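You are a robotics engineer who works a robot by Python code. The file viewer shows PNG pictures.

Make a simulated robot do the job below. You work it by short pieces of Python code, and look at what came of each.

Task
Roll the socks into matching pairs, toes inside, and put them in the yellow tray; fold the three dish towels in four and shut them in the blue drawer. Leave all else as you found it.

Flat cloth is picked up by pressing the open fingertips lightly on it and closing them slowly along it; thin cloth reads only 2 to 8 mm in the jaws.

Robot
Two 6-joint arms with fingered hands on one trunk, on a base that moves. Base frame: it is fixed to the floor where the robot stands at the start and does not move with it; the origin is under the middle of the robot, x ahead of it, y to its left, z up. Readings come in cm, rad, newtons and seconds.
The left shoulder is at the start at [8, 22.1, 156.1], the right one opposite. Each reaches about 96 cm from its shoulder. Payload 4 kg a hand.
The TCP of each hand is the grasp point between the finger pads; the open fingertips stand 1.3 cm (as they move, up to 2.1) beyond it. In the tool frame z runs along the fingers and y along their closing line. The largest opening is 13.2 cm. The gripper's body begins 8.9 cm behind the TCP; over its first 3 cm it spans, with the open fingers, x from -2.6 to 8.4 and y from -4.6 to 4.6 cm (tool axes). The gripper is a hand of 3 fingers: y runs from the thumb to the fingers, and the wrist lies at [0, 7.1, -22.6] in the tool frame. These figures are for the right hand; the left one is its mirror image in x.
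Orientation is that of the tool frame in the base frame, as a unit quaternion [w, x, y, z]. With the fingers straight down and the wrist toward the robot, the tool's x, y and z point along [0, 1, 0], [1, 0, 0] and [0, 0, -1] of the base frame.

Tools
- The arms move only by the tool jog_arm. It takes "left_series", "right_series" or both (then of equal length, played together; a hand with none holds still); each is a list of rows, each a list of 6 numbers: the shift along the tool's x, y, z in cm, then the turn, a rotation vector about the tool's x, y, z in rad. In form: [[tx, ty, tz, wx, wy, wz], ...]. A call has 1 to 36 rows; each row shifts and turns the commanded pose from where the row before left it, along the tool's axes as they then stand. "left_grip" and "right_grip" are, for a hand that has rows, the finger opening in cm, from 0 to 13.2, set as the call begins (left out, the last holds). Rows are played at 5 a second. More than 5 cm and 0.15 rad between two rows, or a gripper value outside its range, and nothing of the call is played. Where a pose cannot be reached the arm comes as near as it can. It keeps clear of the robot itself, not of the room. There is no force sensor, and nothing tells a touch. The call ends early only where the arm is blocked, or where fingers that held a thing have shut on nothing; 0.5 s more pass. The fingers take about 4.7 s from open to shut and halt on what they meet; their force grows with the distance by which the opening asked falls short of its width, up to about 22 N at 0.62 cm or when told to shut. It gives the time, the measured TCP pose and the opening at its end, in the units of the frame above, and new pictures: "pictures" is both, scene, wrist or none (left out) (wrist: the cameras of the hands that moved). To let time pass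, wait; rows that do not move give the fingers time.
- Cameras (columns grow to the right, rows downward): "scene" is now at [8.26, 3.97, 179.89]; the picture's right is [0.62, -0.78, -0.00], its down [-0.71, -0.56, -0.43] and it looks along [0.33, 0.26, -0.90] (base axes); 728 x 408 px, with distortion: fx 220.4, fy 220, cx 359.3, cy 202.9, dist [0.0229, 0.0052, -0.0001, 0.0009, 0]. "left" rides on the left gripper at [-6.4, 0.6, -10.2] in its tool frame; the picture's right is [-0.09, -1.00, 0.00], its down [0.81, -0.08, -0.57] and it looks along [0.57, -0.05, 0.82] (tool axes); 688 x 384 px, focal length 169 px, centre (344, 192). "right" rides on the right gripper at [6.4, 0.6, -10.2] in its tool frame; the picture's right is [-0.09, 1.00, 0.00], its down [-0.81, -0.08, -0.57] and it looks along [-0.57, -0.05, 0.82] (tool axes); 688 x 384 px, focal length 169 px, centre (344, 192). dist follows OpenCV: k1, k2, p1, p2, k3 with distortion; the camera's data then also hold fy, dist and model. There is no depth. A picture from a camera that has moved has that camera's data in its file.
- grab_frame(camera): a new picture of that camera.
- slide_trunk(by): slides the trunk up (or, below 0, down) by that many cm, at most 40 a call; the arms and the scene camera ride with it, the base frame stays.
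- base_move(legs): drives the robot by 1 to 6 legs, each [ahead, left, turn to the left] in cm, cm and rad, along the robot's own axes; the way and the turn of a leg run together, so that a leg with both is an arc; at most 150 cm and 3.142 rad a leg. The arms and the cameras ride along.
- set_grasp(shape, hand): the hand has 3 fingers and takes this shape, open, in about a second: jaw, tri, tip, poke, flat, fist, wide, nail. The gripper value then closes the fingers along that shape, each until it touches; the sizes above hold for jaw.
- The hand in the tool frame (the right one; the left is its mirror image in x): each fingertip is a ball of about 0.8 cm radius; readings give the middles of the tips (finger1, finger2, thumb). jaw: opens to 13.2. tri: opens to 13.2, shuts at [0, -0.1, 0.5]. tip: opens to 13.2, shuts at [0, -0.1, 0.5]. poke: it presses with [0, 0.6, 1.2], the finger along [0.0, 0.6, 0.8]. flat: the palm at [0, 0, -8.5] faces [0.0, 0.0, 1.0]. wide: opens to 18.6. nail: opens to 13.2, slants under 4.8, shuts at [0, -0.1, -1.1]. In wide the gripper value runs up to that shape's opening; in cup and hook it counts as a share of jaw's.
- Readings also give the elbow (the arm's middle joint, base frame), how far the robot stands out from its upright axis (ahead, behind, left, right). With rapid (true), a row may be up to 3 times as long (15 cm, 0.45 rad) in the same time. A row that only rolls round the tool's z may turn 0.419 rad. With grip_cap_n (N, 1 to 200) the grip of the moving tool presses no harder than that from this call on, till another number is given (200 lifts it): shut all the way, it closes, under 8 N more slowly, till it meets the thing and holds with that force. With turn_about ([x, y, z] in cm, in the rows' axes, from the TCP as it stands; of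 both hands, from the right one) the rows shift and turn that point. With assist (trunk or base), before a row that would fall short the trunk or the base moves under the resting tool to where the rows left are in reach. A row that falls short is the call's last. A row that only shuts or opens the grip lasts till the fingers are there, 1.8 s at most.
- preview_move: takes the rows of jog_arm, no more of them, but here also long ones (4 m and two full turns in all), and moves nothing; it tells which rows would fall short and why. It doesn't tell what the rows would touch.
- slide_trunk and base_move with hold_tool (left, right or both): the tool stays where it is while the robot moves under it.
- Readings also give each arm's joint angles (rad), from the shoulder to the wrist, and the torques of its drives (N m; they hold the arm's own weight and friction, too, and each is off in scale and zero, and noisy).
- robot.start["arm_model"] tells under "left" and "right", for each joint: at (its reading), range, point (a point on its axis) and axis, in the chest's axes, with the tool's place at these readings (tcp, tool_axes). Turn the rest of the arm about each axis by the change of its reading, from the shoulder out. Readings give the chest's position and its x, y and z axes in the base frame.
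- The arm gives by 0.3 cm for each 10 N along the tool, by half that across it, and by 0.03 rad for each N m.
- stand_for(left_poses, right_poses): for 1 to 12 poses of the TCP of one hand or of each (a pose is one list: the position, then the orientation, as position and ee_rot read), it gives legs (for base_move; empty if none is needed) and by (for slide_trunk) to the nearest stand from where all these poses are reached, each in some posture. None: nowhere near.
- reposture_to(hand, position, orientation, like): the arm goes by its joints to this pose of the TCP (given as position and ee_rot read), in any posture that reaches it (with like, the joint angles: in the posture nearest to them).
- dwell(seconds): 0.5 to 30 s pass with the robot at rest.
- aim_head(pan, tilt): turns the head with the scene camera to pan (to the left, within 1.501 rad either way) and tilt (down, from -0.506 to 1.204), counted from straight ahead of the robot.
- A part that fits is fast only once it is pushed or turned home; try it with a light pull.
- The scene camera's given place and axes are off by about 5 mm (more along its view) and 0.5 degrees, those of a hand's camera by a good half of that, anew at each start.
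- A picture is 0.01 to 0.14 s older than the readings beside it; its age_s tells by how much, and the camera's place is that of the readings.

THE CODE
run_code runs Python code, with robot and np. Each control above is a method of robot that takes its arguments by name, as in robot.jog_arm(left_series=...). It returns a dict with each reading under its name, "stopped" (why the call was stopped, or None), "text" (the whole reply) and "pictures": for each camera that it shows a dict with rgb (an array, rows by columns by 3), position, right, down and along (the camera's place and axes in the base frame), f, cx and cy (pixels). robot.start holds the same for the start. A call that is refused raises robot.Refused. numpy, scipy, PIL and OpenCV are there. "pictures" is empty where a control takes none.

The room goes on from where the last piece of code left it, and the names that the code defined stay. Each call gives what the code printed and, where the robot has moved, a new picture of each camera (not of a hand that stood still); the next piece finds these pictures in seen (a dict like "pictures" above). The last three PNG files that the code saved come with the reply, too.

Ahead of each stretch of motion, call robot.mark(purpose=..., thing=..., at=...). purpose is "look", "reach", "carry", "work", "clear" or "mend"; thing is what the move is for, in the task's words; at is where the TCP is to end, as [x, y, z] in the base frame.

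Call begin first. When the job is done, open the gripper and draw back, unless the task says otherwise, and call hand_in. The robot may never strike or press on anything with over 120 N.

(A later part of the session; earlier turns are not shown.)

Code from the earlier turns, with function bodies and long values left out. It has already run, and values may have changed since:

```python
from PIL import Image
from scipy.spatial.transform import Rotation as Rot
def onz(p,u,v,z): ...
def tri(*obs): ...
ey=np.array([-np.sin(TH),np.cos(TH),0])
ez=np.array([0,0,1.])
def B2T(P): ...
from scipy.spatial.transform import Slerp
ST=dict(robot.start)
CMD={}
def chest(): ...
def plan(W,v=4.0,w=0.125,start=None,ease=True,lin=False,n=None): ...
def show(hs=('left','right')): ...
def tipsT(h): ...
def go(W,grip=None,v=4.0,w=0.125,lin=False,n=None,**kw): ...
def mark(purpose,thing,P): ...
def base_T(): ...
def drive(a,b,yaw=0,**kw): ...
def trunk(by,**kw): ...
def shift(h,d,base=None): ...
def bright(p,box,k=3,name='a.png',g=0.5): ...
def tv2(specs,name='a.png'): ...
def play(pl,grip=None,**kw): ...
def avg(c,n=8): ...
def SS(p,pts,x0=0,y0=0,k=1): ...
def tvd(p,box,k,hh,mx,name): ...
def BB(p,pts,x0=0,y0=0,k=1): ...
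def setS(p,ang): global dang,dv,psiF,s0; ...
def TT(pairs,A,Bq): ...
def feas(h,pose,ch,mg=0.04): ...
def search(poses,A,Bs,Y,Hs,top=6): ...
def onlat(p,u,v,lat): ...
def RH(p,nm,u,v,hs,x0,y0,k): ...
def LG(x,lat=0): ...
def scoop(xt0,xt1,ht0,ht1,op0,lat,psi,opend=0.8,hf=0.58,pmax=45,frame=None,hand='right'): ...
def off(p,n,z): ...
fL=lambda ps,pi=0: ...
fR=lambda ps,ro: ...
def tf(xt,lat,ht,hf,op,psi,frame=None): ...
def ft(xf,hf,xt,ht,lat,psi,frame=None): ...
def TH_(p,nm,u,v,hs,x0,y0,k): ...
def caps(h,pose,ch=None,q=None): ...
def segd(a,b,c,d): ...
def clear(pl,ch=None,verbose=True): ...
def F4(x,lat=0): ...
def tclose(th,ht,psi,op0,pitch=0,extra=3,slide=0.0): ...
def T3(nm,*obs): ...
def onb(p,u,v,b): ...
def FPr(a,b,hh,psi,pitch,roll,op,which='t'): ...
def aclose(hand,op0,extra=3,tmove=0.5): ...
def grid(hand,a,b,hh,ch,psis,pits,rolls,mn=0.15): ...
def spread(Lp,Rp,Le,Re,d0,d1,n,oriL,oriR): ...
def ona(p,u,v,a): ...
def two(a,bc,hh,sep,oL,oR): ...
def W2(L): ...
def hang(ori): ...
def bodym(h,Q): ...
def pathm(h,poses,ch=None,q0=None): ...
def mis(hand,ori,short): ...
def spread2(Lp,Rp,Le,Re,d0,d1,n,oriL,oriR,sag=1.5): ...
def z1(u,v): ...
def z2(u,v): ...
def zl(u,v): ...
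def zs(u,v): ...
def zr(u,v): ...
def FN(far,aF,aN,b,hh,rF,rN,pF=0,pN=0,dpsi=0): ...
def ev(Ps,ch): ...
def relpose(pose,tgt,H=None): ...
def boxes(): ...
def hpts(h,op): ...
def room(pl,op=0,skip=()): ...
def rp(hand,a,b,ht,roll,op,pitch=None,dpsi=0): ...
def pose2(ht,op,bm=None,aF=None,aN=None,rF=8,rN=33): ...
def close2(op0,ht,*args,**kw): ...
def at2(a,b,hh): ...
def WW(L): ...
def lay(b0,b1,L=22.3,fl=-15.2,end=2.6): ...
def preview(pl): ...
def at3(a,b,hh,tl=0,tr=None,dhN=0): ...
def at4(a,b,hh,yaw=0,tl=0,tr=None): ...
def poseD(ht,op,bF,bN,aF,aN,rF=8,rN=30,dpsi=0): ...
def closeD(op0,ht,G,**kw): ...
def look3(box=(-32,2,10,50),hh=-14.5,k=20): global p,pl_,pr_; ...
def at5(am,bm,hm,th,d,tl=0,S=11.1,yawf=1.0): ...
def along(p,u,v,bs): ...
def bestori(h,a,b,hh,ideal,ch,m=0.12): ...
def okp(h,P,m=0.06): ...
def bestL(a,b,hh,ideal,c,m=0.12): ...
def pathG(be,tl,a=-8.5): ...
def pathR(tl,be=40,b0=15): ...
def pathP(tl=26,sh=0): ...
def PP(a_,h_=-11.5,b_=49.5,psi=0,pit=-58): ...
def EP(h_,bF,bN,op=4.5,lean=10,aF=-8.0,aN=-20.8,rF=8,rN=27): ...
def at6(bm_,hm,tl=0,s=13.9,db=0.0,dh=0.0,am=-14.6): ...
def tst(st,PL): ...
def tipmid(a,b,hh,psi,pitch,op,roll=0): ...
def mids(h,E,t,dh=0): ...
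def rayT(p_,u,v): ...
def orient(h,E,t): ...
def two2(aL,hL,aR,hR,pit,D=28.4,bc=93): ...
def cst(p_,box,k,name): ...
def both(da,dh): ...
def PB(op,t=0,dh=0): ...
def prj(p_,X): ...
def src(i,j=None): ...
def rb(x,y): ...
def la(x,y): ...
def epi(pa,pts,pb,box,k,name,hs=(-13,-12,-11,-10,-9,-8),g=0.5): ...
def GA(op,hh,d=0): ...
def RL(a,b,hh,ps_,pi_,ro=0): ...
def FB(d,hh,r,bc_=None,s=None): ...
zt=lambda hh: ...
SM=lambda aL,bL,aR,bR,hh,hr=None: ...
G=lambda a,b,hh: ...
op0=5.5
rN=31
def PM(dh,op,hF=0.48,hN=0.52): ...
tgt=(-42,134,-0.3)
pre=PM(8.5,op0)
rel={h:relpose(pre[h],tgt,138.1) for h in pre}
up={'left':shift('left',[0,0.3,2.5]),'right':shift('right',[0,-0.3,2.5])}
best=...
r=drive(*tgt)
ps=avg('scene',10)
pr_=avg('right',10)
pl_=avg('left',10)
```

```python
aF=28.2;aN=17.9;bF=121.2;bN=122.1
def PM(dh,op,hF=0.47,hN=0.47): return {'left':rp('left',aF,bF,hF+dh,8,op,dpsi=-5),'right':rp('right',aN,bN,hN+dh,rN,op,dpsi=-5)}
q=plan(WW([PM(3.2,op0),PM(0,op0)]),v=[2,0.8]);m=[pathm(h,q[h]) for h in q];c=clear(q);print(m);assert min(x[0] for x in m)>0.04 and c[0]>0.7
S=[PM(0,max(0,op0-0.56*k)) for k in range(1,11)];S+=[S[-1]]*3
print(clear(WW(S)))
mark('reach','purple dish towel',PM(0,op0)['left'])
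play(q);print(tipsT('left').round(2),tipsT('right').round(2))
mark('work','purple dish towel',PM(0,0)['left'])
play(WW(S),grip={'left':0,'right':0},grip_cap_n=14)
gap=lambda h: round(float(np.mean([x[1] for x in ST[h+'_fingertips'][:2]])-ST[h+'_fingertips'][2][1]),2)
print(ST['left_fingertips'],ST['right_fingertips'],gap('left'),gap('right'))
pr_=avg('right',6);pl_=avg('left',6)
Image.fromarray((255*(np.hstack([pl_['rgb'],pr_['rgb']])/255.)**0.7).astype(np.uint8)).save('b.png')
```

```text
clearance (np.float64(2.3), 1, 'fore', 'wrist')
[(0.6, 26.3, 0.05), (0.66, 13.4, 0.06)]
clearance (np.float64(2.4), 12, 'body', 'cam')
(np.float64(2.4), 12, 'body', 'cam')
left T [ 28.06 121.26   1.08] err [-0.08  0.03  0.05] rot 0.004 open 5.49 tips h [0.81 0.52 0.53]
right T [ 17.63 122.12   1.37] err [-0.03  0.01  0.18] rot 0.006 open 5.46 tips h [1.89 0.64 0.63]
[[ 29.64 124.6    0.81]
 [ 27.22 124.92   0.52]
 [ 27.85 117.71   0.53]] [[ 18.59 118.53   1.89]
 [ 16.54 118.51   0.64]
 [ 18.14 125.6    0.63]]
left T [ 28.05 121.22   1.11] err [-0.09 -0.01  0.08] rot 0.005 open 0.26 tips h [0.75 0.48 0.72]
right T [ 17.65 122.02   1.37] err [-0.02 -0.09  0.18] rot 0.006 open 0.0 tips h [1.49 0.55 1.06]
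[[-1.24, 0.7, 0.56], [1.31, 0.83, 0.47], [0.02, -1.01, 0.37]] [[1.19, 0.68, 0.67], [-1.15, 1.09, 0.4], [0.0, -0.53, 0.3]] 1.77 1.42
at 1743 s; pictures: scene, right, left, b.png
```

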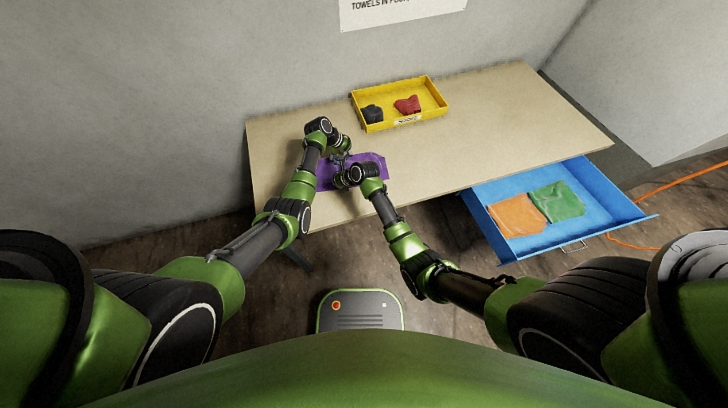

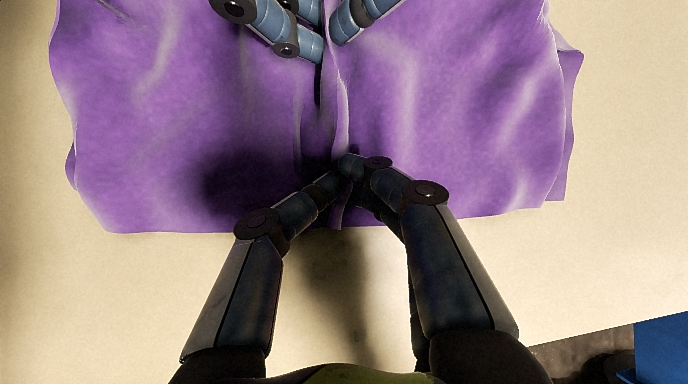

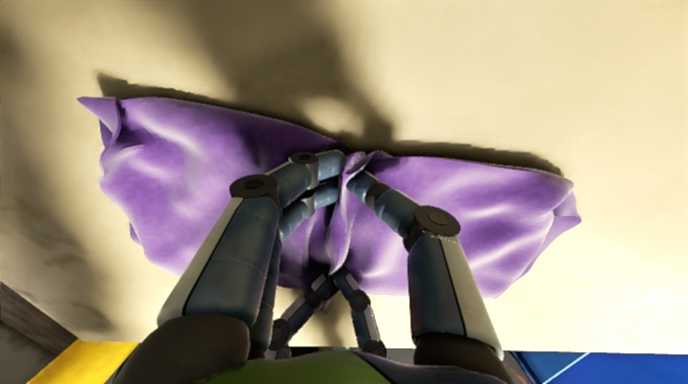

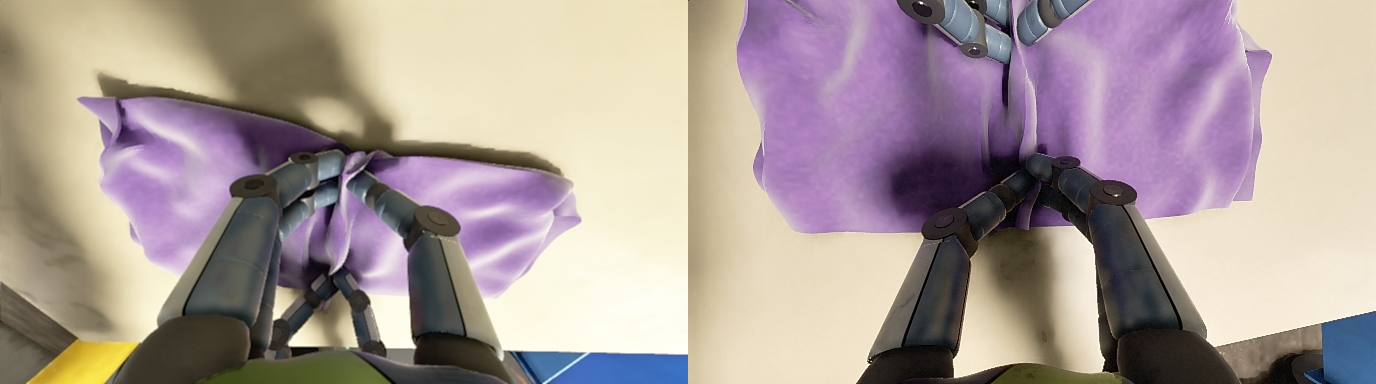

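```python
pr_=avg('right',16);pl_=avg('left',16)
tv2([(pr_,(10,30,98,146),29,0.0,0.7)],'c.png')
bright(pr_,(280,90,410,250),6,'a.png',0.42)
bright(pl_,(280,200,400,330),7,'b.png',0.5)
```

```text
at 1743 s; pictures: c.png, a.png, b.png
```

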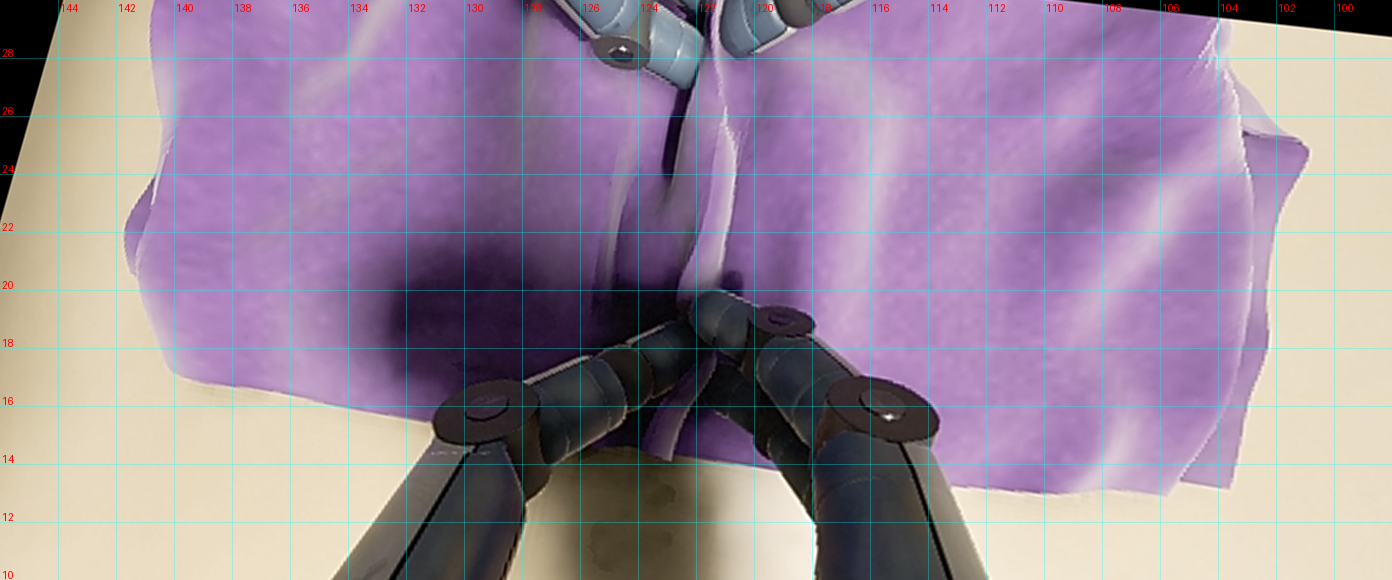

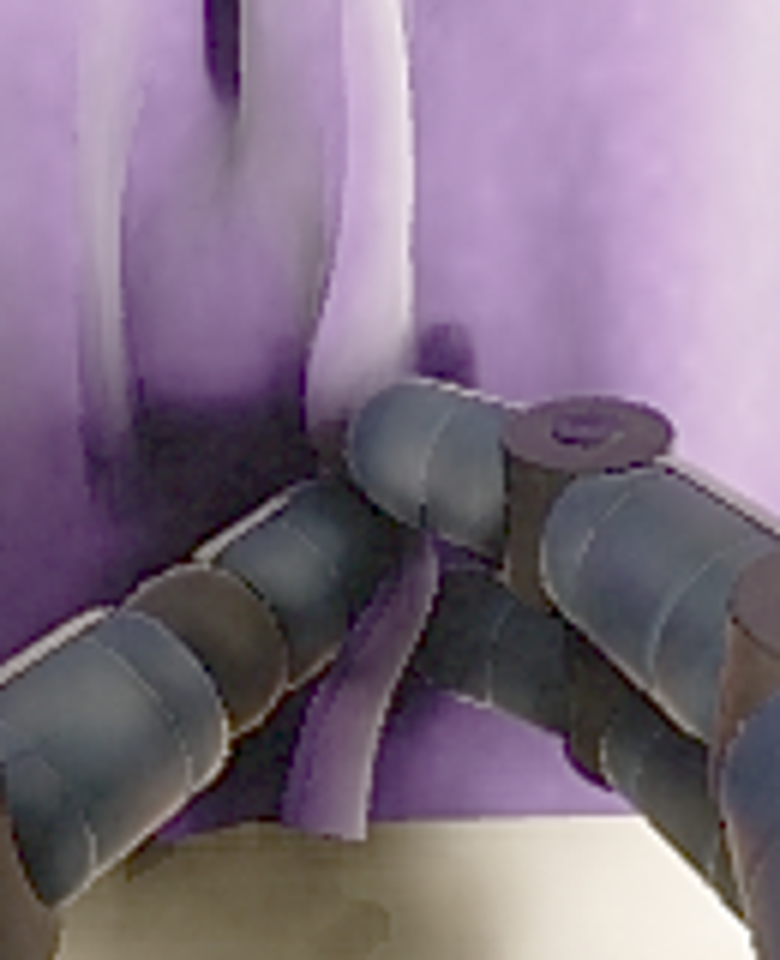

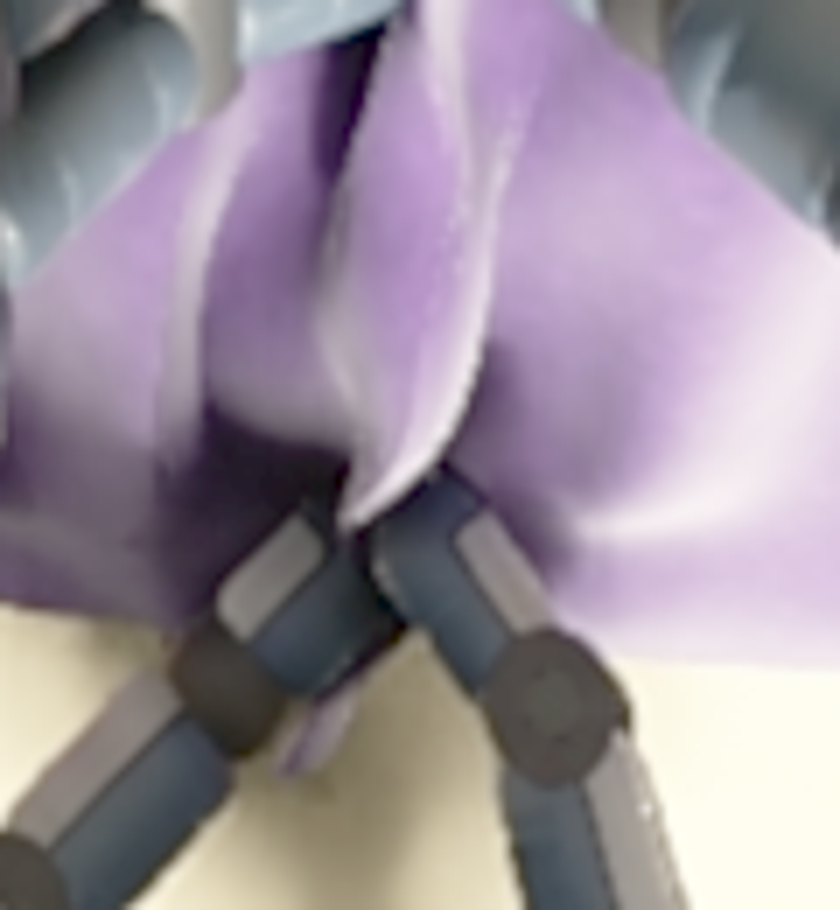

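```python
ORI={h:CMD[h][1] for h in CMD};OFF={h:B2T(CMD[h][0])-B2T(CMD['left'][0]) for h in CMD}
mark('carry','purple dish towel',at2(28,121.2,26)['left'])
go({h:[shift(h,[0,0,1.5]),shift(h,[0,0,7.5])] for h in CMD},v=[0.6,1.5])
print(ST['left_fingertips'],ST['right_fingertips'],gap('left'),gap('right'))
pr_=avg('right',10);pl_=avg('left',10);ps=avg('scene',16)
bright(pr_,(180,0,520,260),4,'a.png',0.5)
bright(pl_,(180,100,520,340),4,'b.png',0.5)
bright(ps,(300,130,410,210),11,'c.png',0.6)
```

```text
left T [ 27.98 121.24   8.39] err [-0.16  0.02 -0.14] rot 0.004 open 0.26 tips h [8.03 7.76 8.  ]
right T [ 17.54 122.07   8.57] err [-0.12 -0.03 -0.12] rot 0.002 open 0.0 tips h [8.68 7.65 8.26]
[[-1.24, 0.7, 0.56], [1.31, 0.83, 0.47], [0.02, -1.01, 0.37]] [[1.19, 0.68, 0.67], [-1.27, 1.01, 0.44], [0.0, -0.53, 0.3]] 1.77 1.38
at 1745 s; pictures: scene, right, left, a.png, b.png, c.png
```

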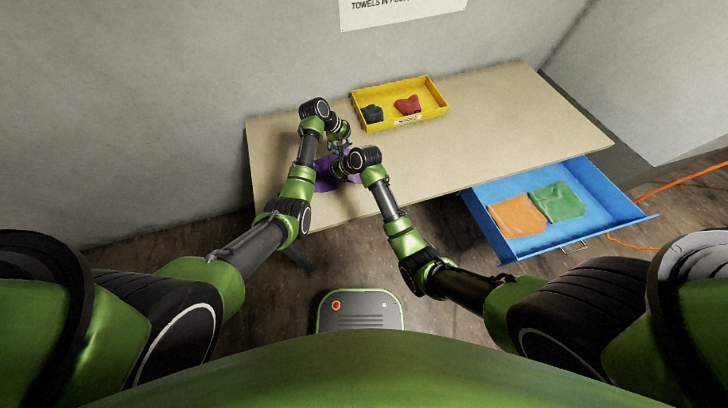

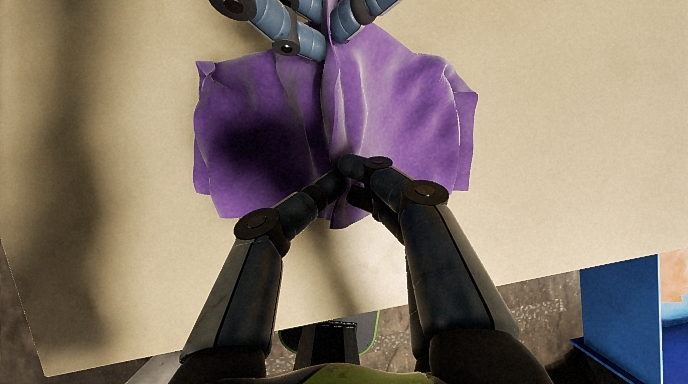

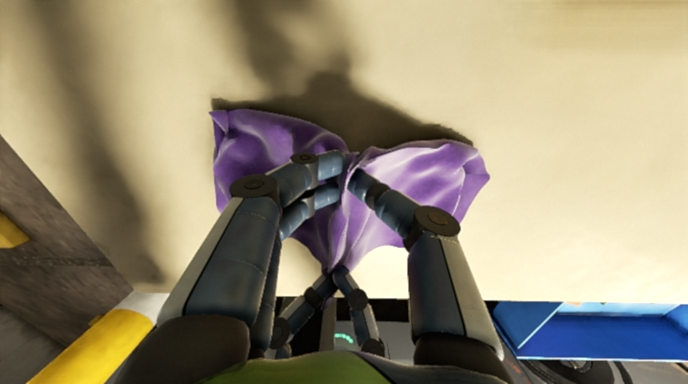

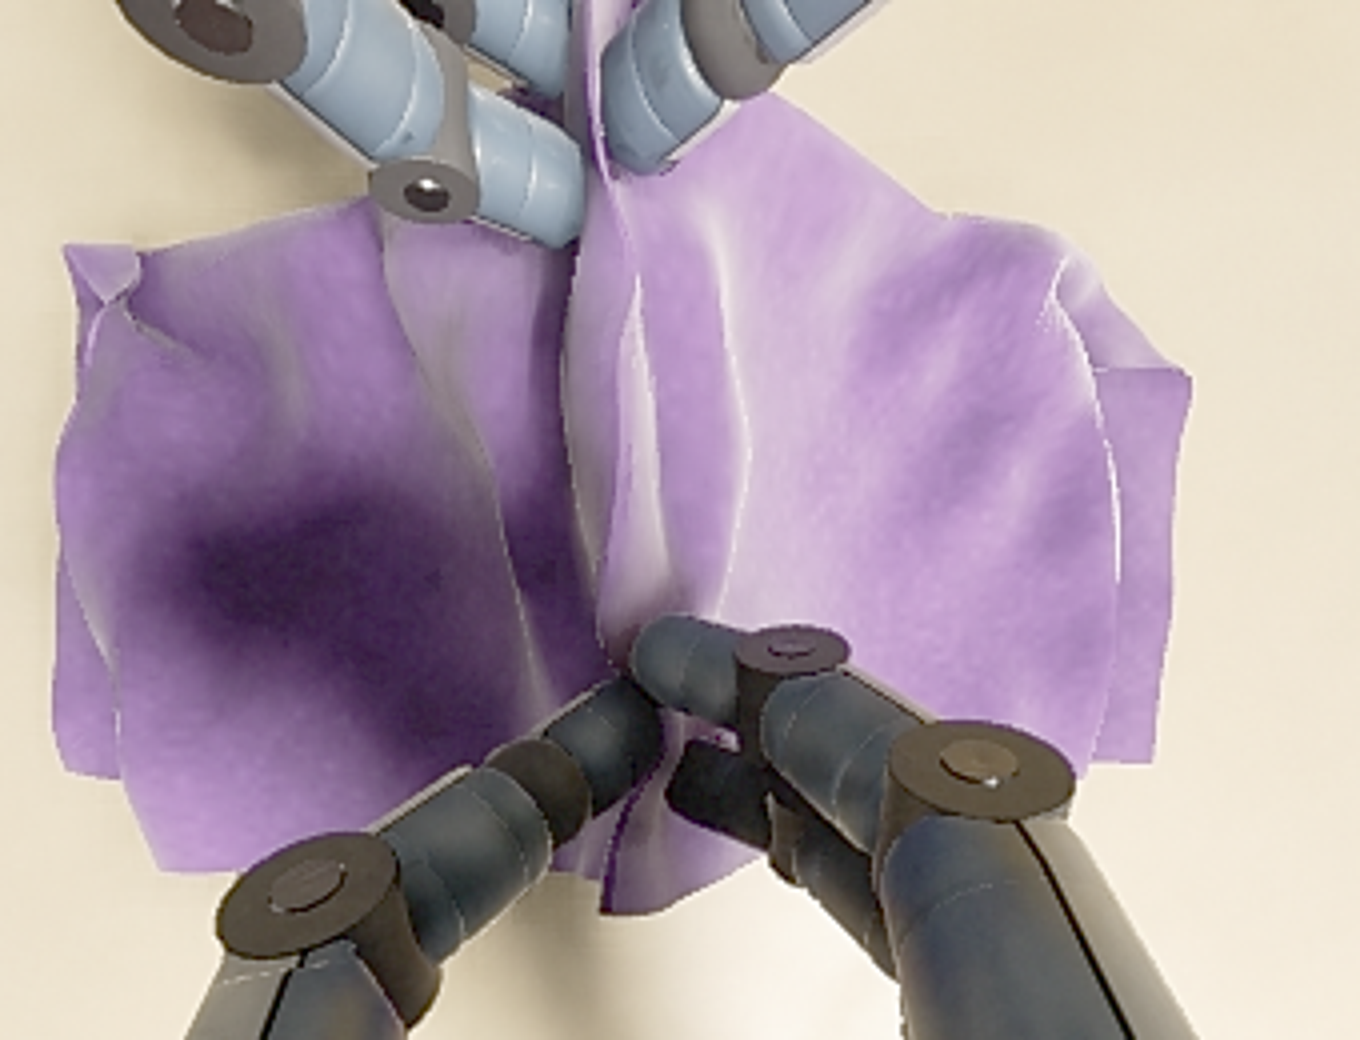

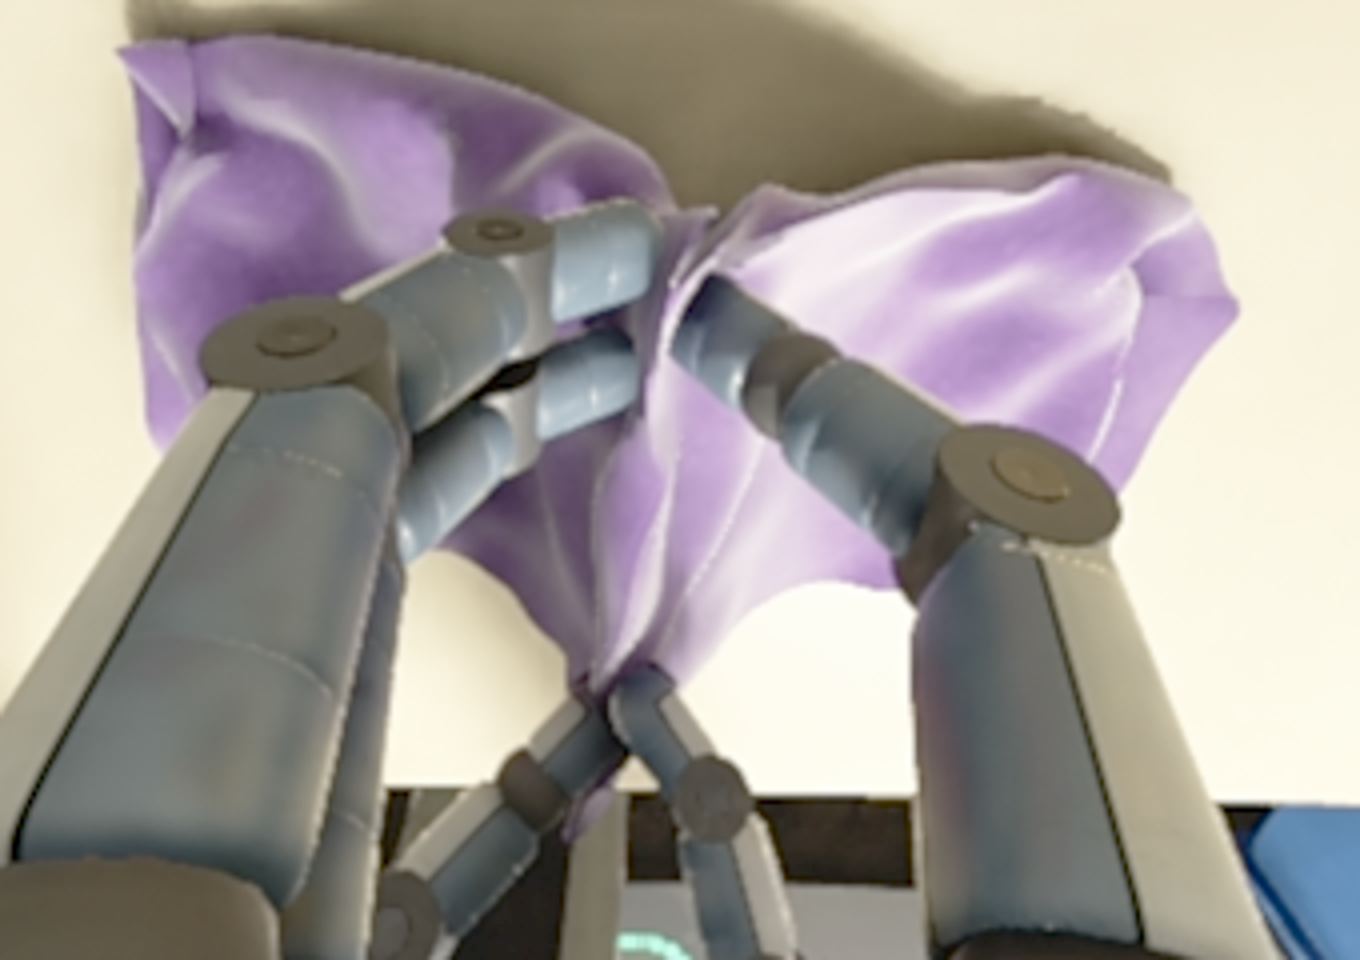

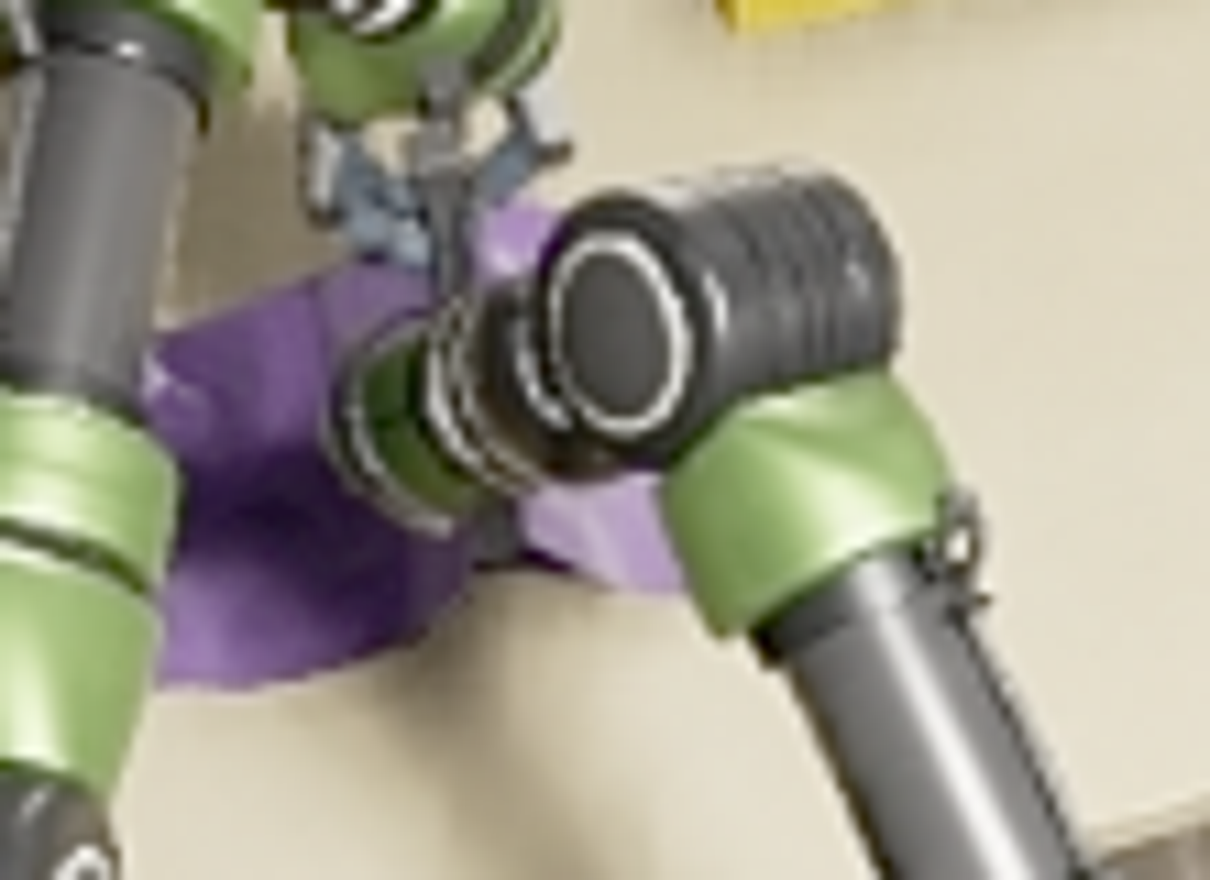

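```python
for nm,u,v,hh in [('R lower corner',468.75,190.5,-0.2),('L lower corner',195.5,193,0),('L top corner',220,217.5,0),('R side corner',478,93.5,0.3),('L crease tip',196,61,1.6)]:
    print(nm,B2T(onz(pr_,u,v,zt(hh))).round(1))
for hh in (0,2,4,6): print(hh,B2T(onz(ps,300+520/11,130+568/11,zt(hh))).round(1))
tv2([(ps,(6,36,100,144),28,0.0,0.5)],'c.png')
ps=avg('scene',40);bright(ps,(325,165,365,200),28,'a.png',0.4)
```

```text
R lower corner [ 13.8 106.   -0.2]
L lower corner [ 19.2 138.9   0. ]
L top corner [ 15.9 136.8   0. ]
R side corner [ 25.4 103.8   0.3]
L crease tip [ 32.4 134.6   1.6]
0 [ 16.9 121.1   0. ]
2 [ 15.7 121.4   2. ]
4 [ 14.4 121.6   4. ]
6 [ 13.2 121.9   6. ]
at 1745 s; pictures: c.png, a.png
```

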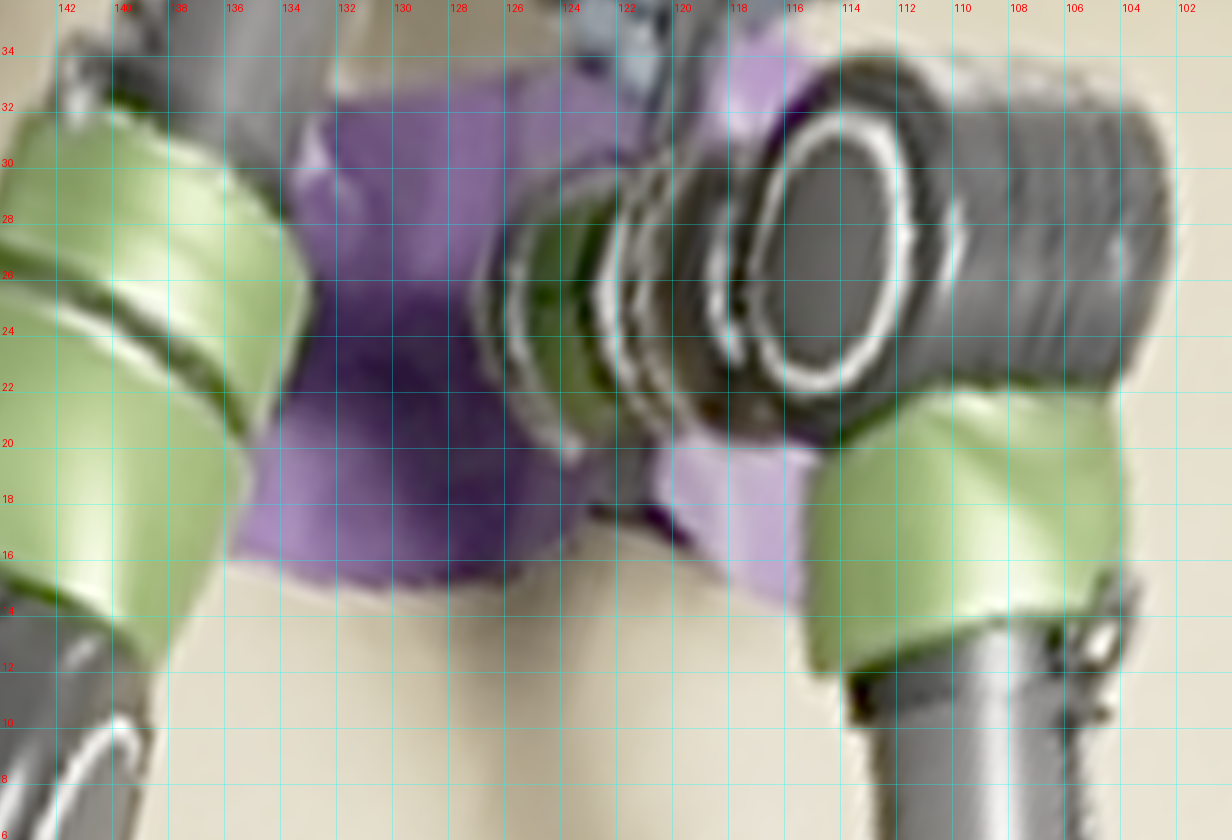

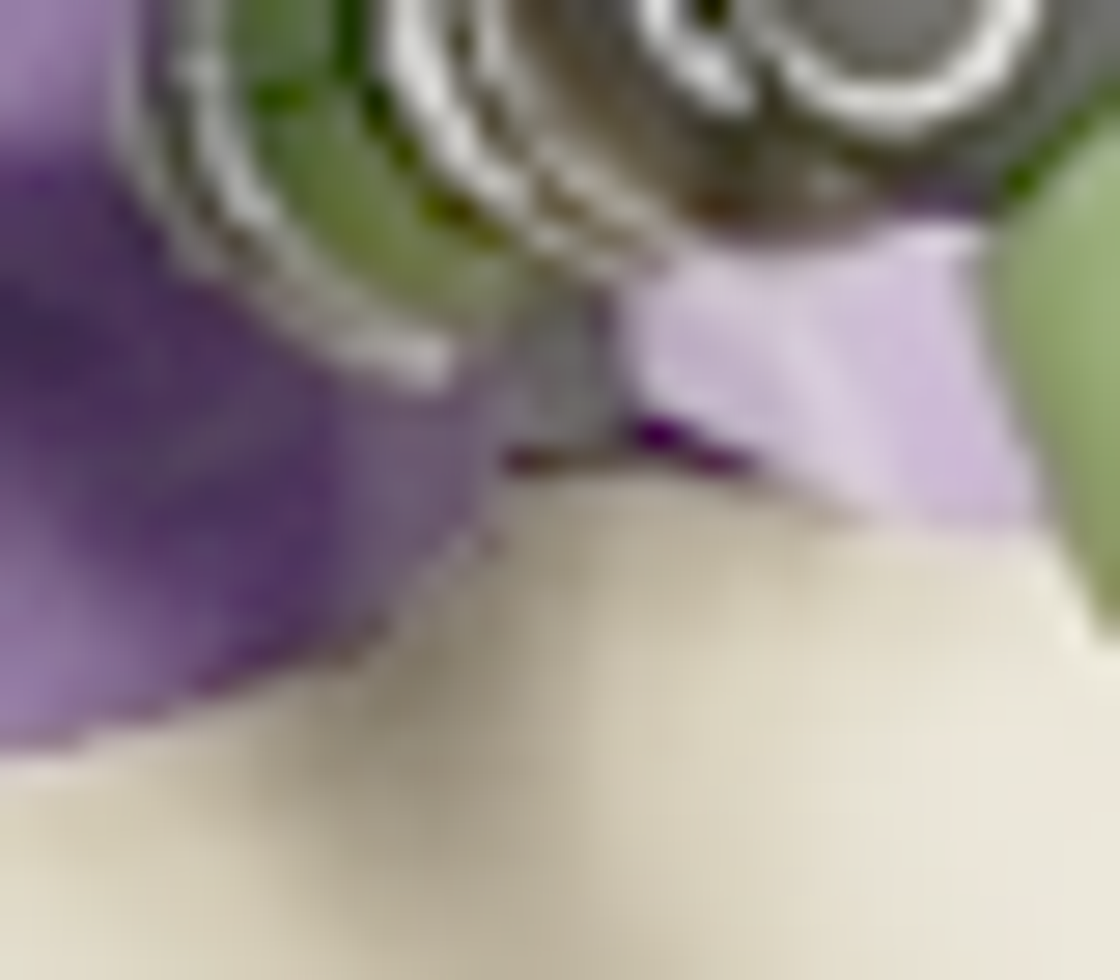

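```python
RG=lambda a,hh,op: rp('right',a,122.1,hh,rN,op,pitch=-3,dpsi=-5)
for a,hh in ((17.9,4.4),(18.6,4.4),(19,4.4),(18.6,5)):
    print(a,hh,clear({'right':[RG(a,hh,6.5),RG(a,hh,0)]},verbose=False),feas('right',RG(a,hh,0),chest()))
```

```text
17.9 4.4 (np.float64(2.8), 0, 'body', 'cam') 0.7815919045254833
18.6 4.4 (np.float64(2.2), 1, 'body', 'cam') 0.7867560966051506
19 4.4 (np.float64(1.8), 1, 'body', 'cam') 0.7898701427537758
18.6 5 (np.float64(2.1), 1, 'body', 'cam') 0.7726870546408329
at 1745 s; pictures: none, as the robot has not moved
```

```python
mark('mend','purple dish towel',RG(18.7,4.4,0))
print(tipsT('right').round(2))
S=[RG(17.9,7.7,1.0),RG(17.9,7.5,1.7),RG(17.9,7.3,2.3),RG(17.9,7.1,2.9),RG(18.0,6.9,3.5),RG(18.1,6.7,4),RG(18.2,6.5,4.6),RG(18.3,6.2,5.2),RG(18.4,5.8,5.8),RG(18.5,5.3,6.3),RG(18.6,4.8,6.5),RG(18.7,4.4,6.5)]
play({'right':S},grip={'right':6.5})
print(tipsT('right').round(2),gap('left'))
pr_=avg('right',10);pl_=avg('left',10);ps=avg('scene',20)
bright(pr_,(150,0,540,280),3,'a.png',0.5)
bright(pl_,(180,100,520,340),4,'b.png',0.5)
tv2([(ps,(6,36,100,144),28,0.0,0.5)],'c.png')
```

```text
[[ 18.85 121.28   8.68]
 [ 16.59 121.04   7.65]
 [ 17.74 122.56   8.26]]
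right T [ 18.38 122.07   5.04] err [-0.08 -0.01 -0.08] rot 0.002 open 6.45 tips h [5.46 4.17 4.46]
[[ 19.31 118.02   5.46]
 [ 17.26 118.15   4.17]
 [ 18.98 126.22   4.46]] 1.77
at 1750 s; pictures: scene, right, a.png, b.png, c.png
```

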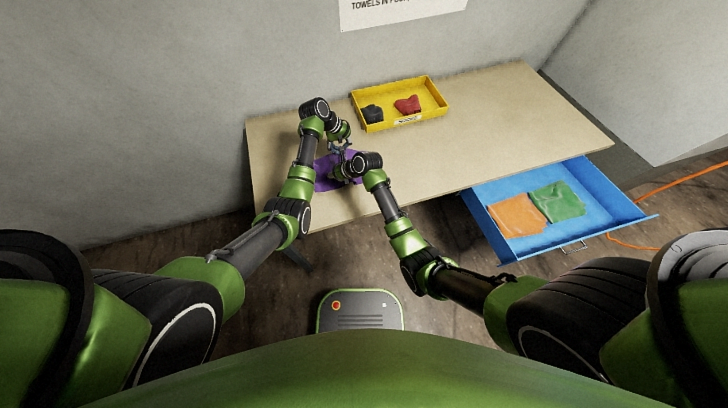

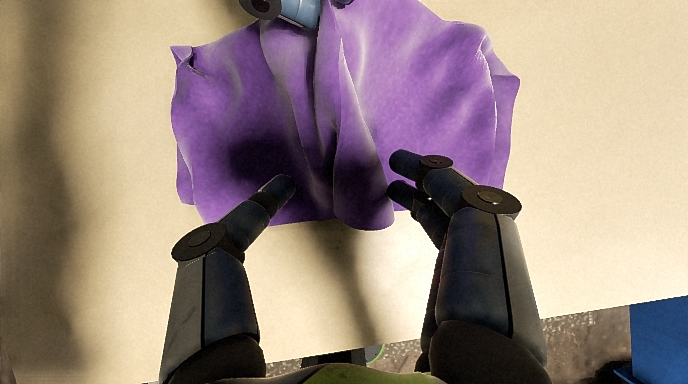

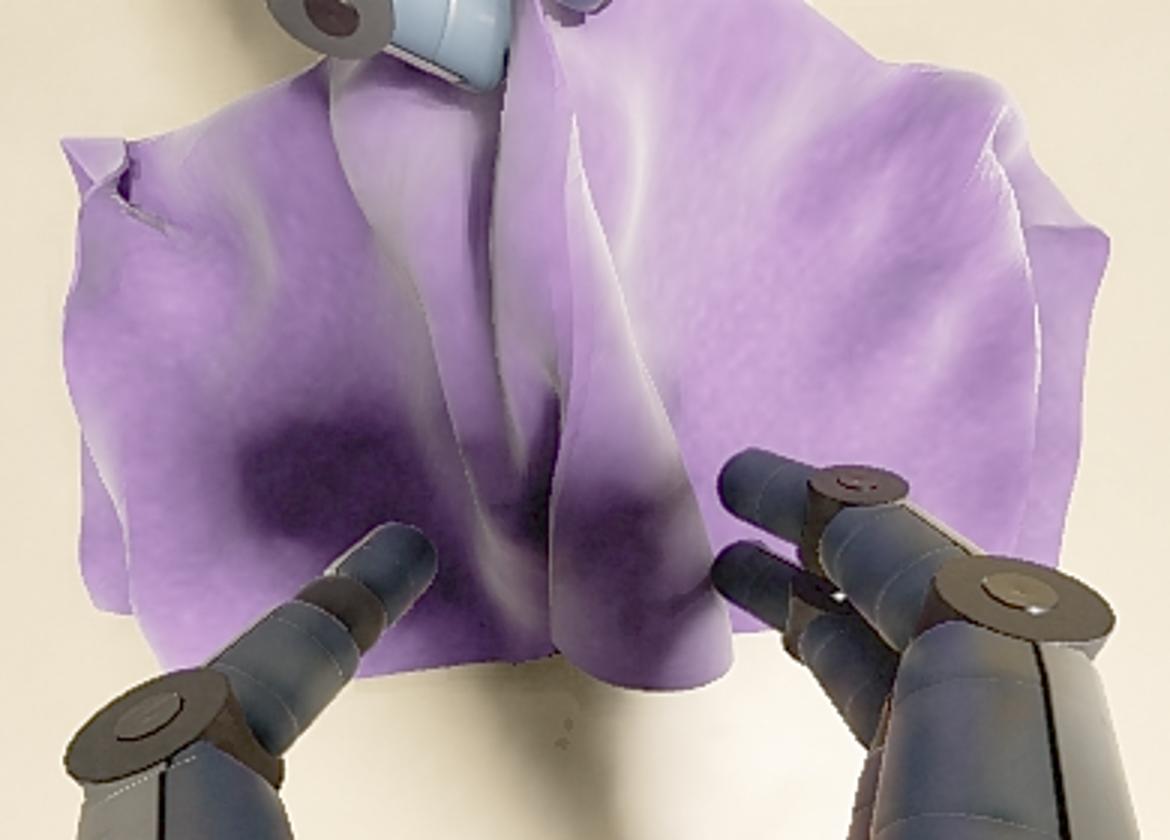

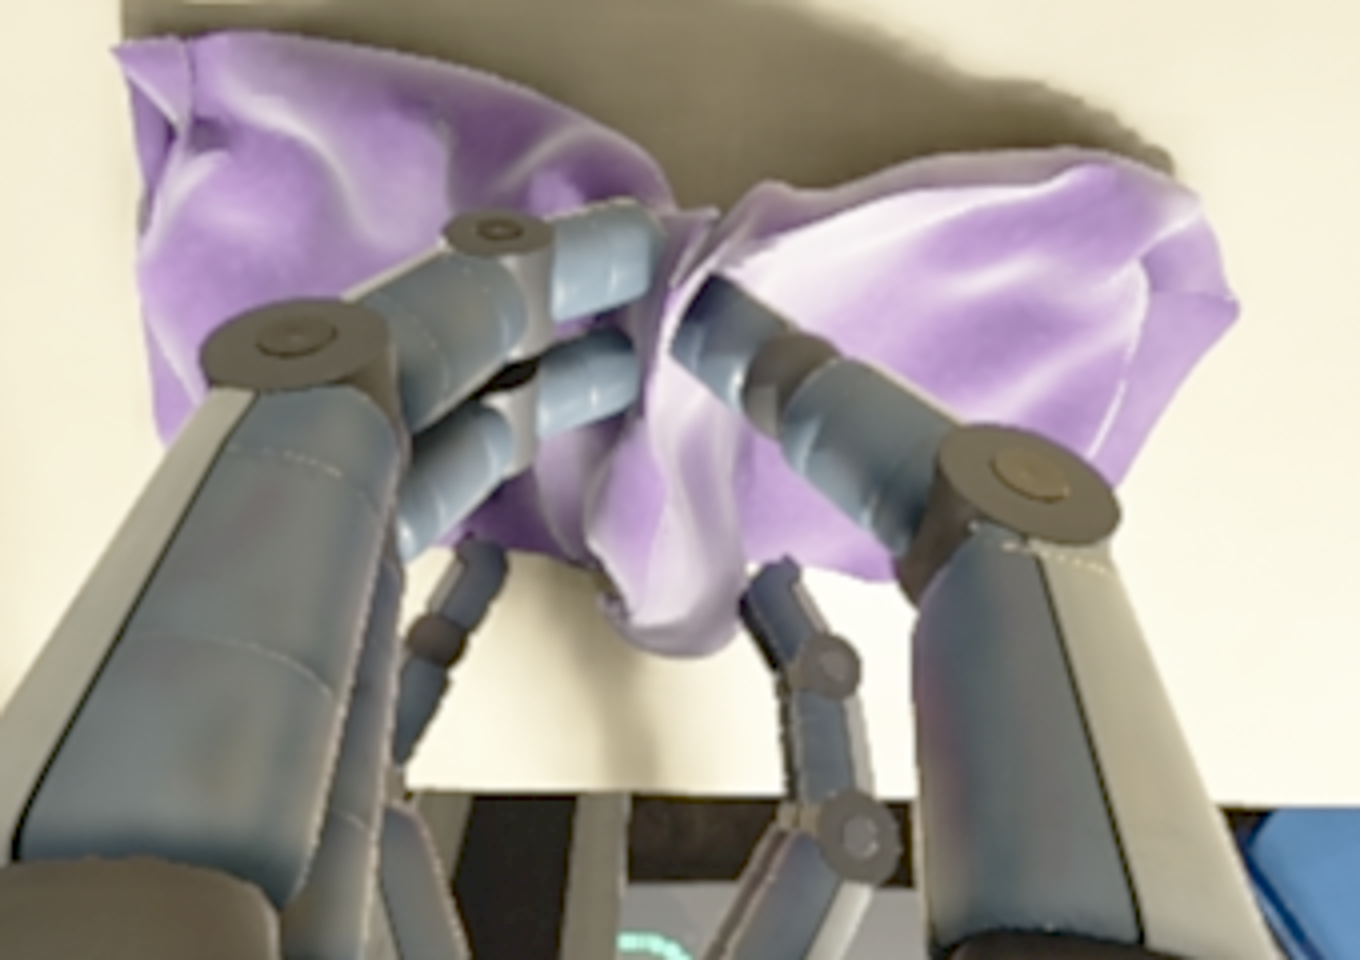

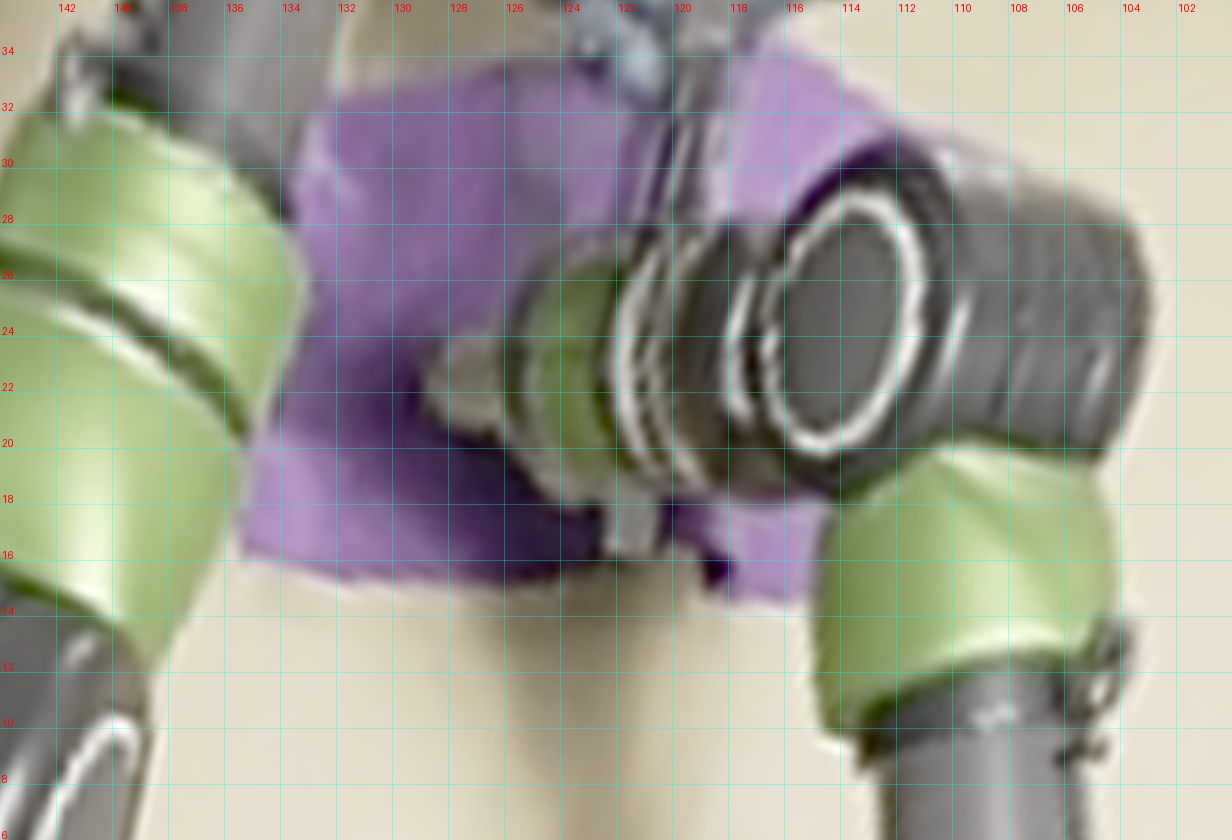

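```python
T3('loop front',(pr_,365,230),(pl_,352,264.3))
T3('loop right',(pr_,394,221),(pl_,365,254))
T3('loop left',(pr_,334,215),(pl_,330,251))
T3('finger2 check',(pr_,400,192),(pl_,370,252));print(tipsT('right'))
ps=avg('scene',40);bright(ps,(325,165,365,200),28,'a.png',0.4)
```

```text
loop front [ 14.4 120.6   3.8] [0.44 0.44]
loop right [ 14.3 118.2   1.9] [0.05 0.05]
loop left [ 15.9 123.2   3. ] [0.14 0.14]
finger2 check [ 17.1 118.    4.2] [0.04 0.04]
[[ 19.31 118.02   5.46]
 [ 17.26 118.15   4.17]
 [ 18.98 126.22   4.46]]
at 1750 s; pictures: a.png
```

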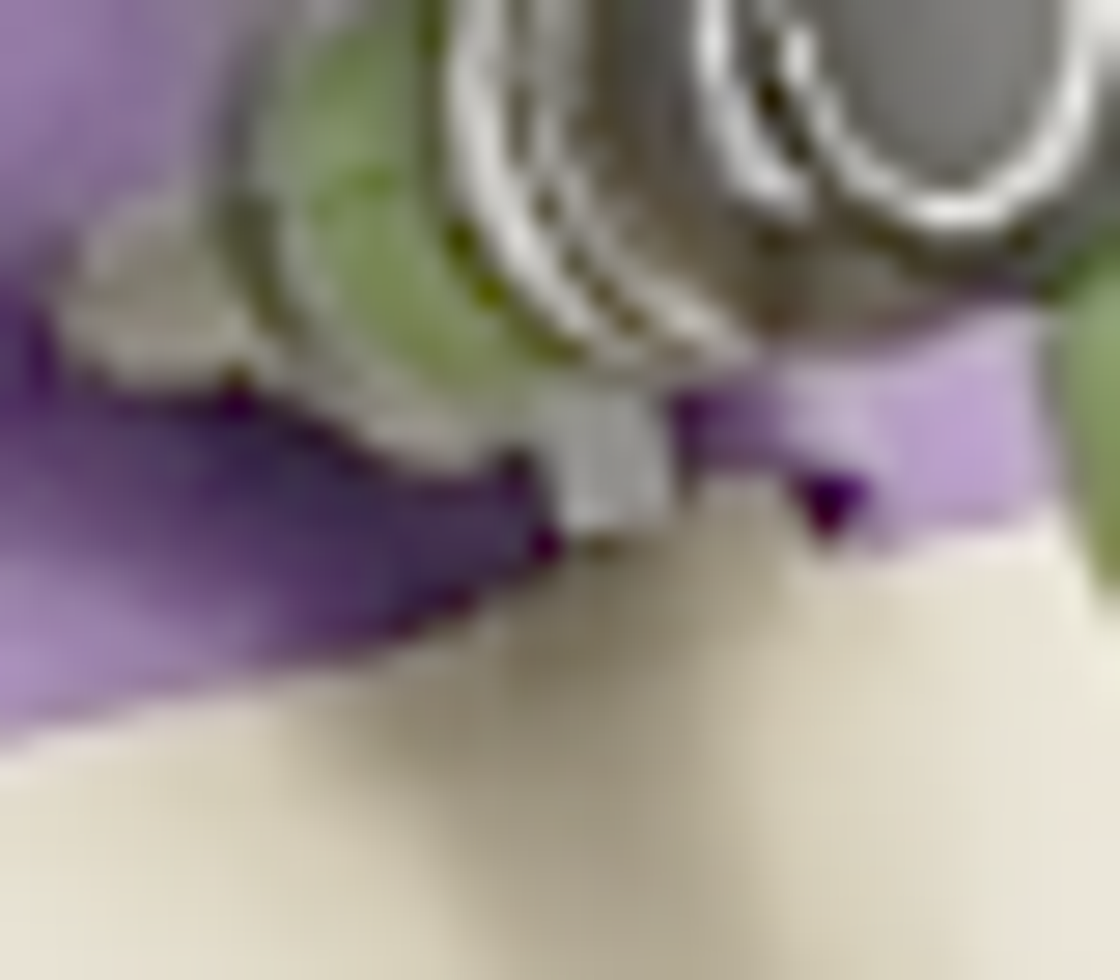

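```python
def curve3(nm,A,B):
    "A: points in right cam, B: polyline in left cam"
    B=np.array(B,float);t=np.linspace(0,len(B)-1,200);Bs=np.stack([np.interp(t,range(len(B)),B[:,k]) for k in (0,1)],1)
    for u,v in A:
        R_=[(tri((pr_,u,v),(pl_,x,y))) for x,y in Bs];e=[max(r[1]) for r in R_];i=int(np.argmin(e));print(nm,(round(u),round(v)),B2T(R_[i][0]).round(1),round(e[i],2),i)
cr=lambda x,y:(150+x/3,y/3);cl=lambda x,y:(180+x/4,100+y/4)
curve3('side ridge',[cr(425,310),cr(455,430),cr(478,530)],[cl(545,410),cl(535,470),cl(548,525),cl(580,565)])
curve3('loop L wall',[cr(560,330),cr(556,450),cr(550,560),cr(552,640)],[cl(620,440),cl(588,500),cl(588,545),cl(610,580),cl(630,620)])
curve3('loop R wall',[cr(640,340),cr(685,470),cr(715,590),cr(732,660)],[cl(705,400),cl(738,450),cl(738,520),cl(748,580),cl(735,635)])
curve3('apex',[cr(577,130),cr(595,220),cr(620,300)],[cl(655,370),cl(660,430),cl(680,480),cl(715,540)])
bright(pr_,(260,60,440,250),6,'a.png',0.4);bright(pl_,(280,170,400,280),10,'b.png',0.8)
```

```text
side ridge (292, 103) [ 23.7 124.2   6.5] 0.19 66
side ridge (302, 143) [ 21.9 124.6   4. ] 0.08 66
side ridge (309, 177) [ 19.5 125.2   1.2] 0.0 78
loop L wall (337, 110) [ 22.  121.8   8.9] 0.0 184
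loop L wall (335, 150) [ 20.5 122.2   6.8] 0.0 157
loop L wall (333, 187) [ 18.3 122.9   3.7] 0.0 125
loop L wall (334, 213) [ 15.5 123.5   0.2] 0.0 111
loop R wall (363, 113) [ 23.5 119.7   3.5] 0.0 14
loop R wall (378, 157) [ 20.2 118.7   2. ] 0.0 71
loop R wall (388, 197) [ 16.4 118.2   1.3] 0.0 130
loop R wall (394, 220) [ 14.7 118.5   3.1] 0.05 199
apex (342, 43) [ 25.4 121.    8.1] 0.0 90
apex (348, 73) [ 24.5 120.8   7.3] 0.0 113
apex (357, 100) [ 23.3 120.5   6.6] 0.0 146
at 1750 s; pictures: a.png, b.png
```

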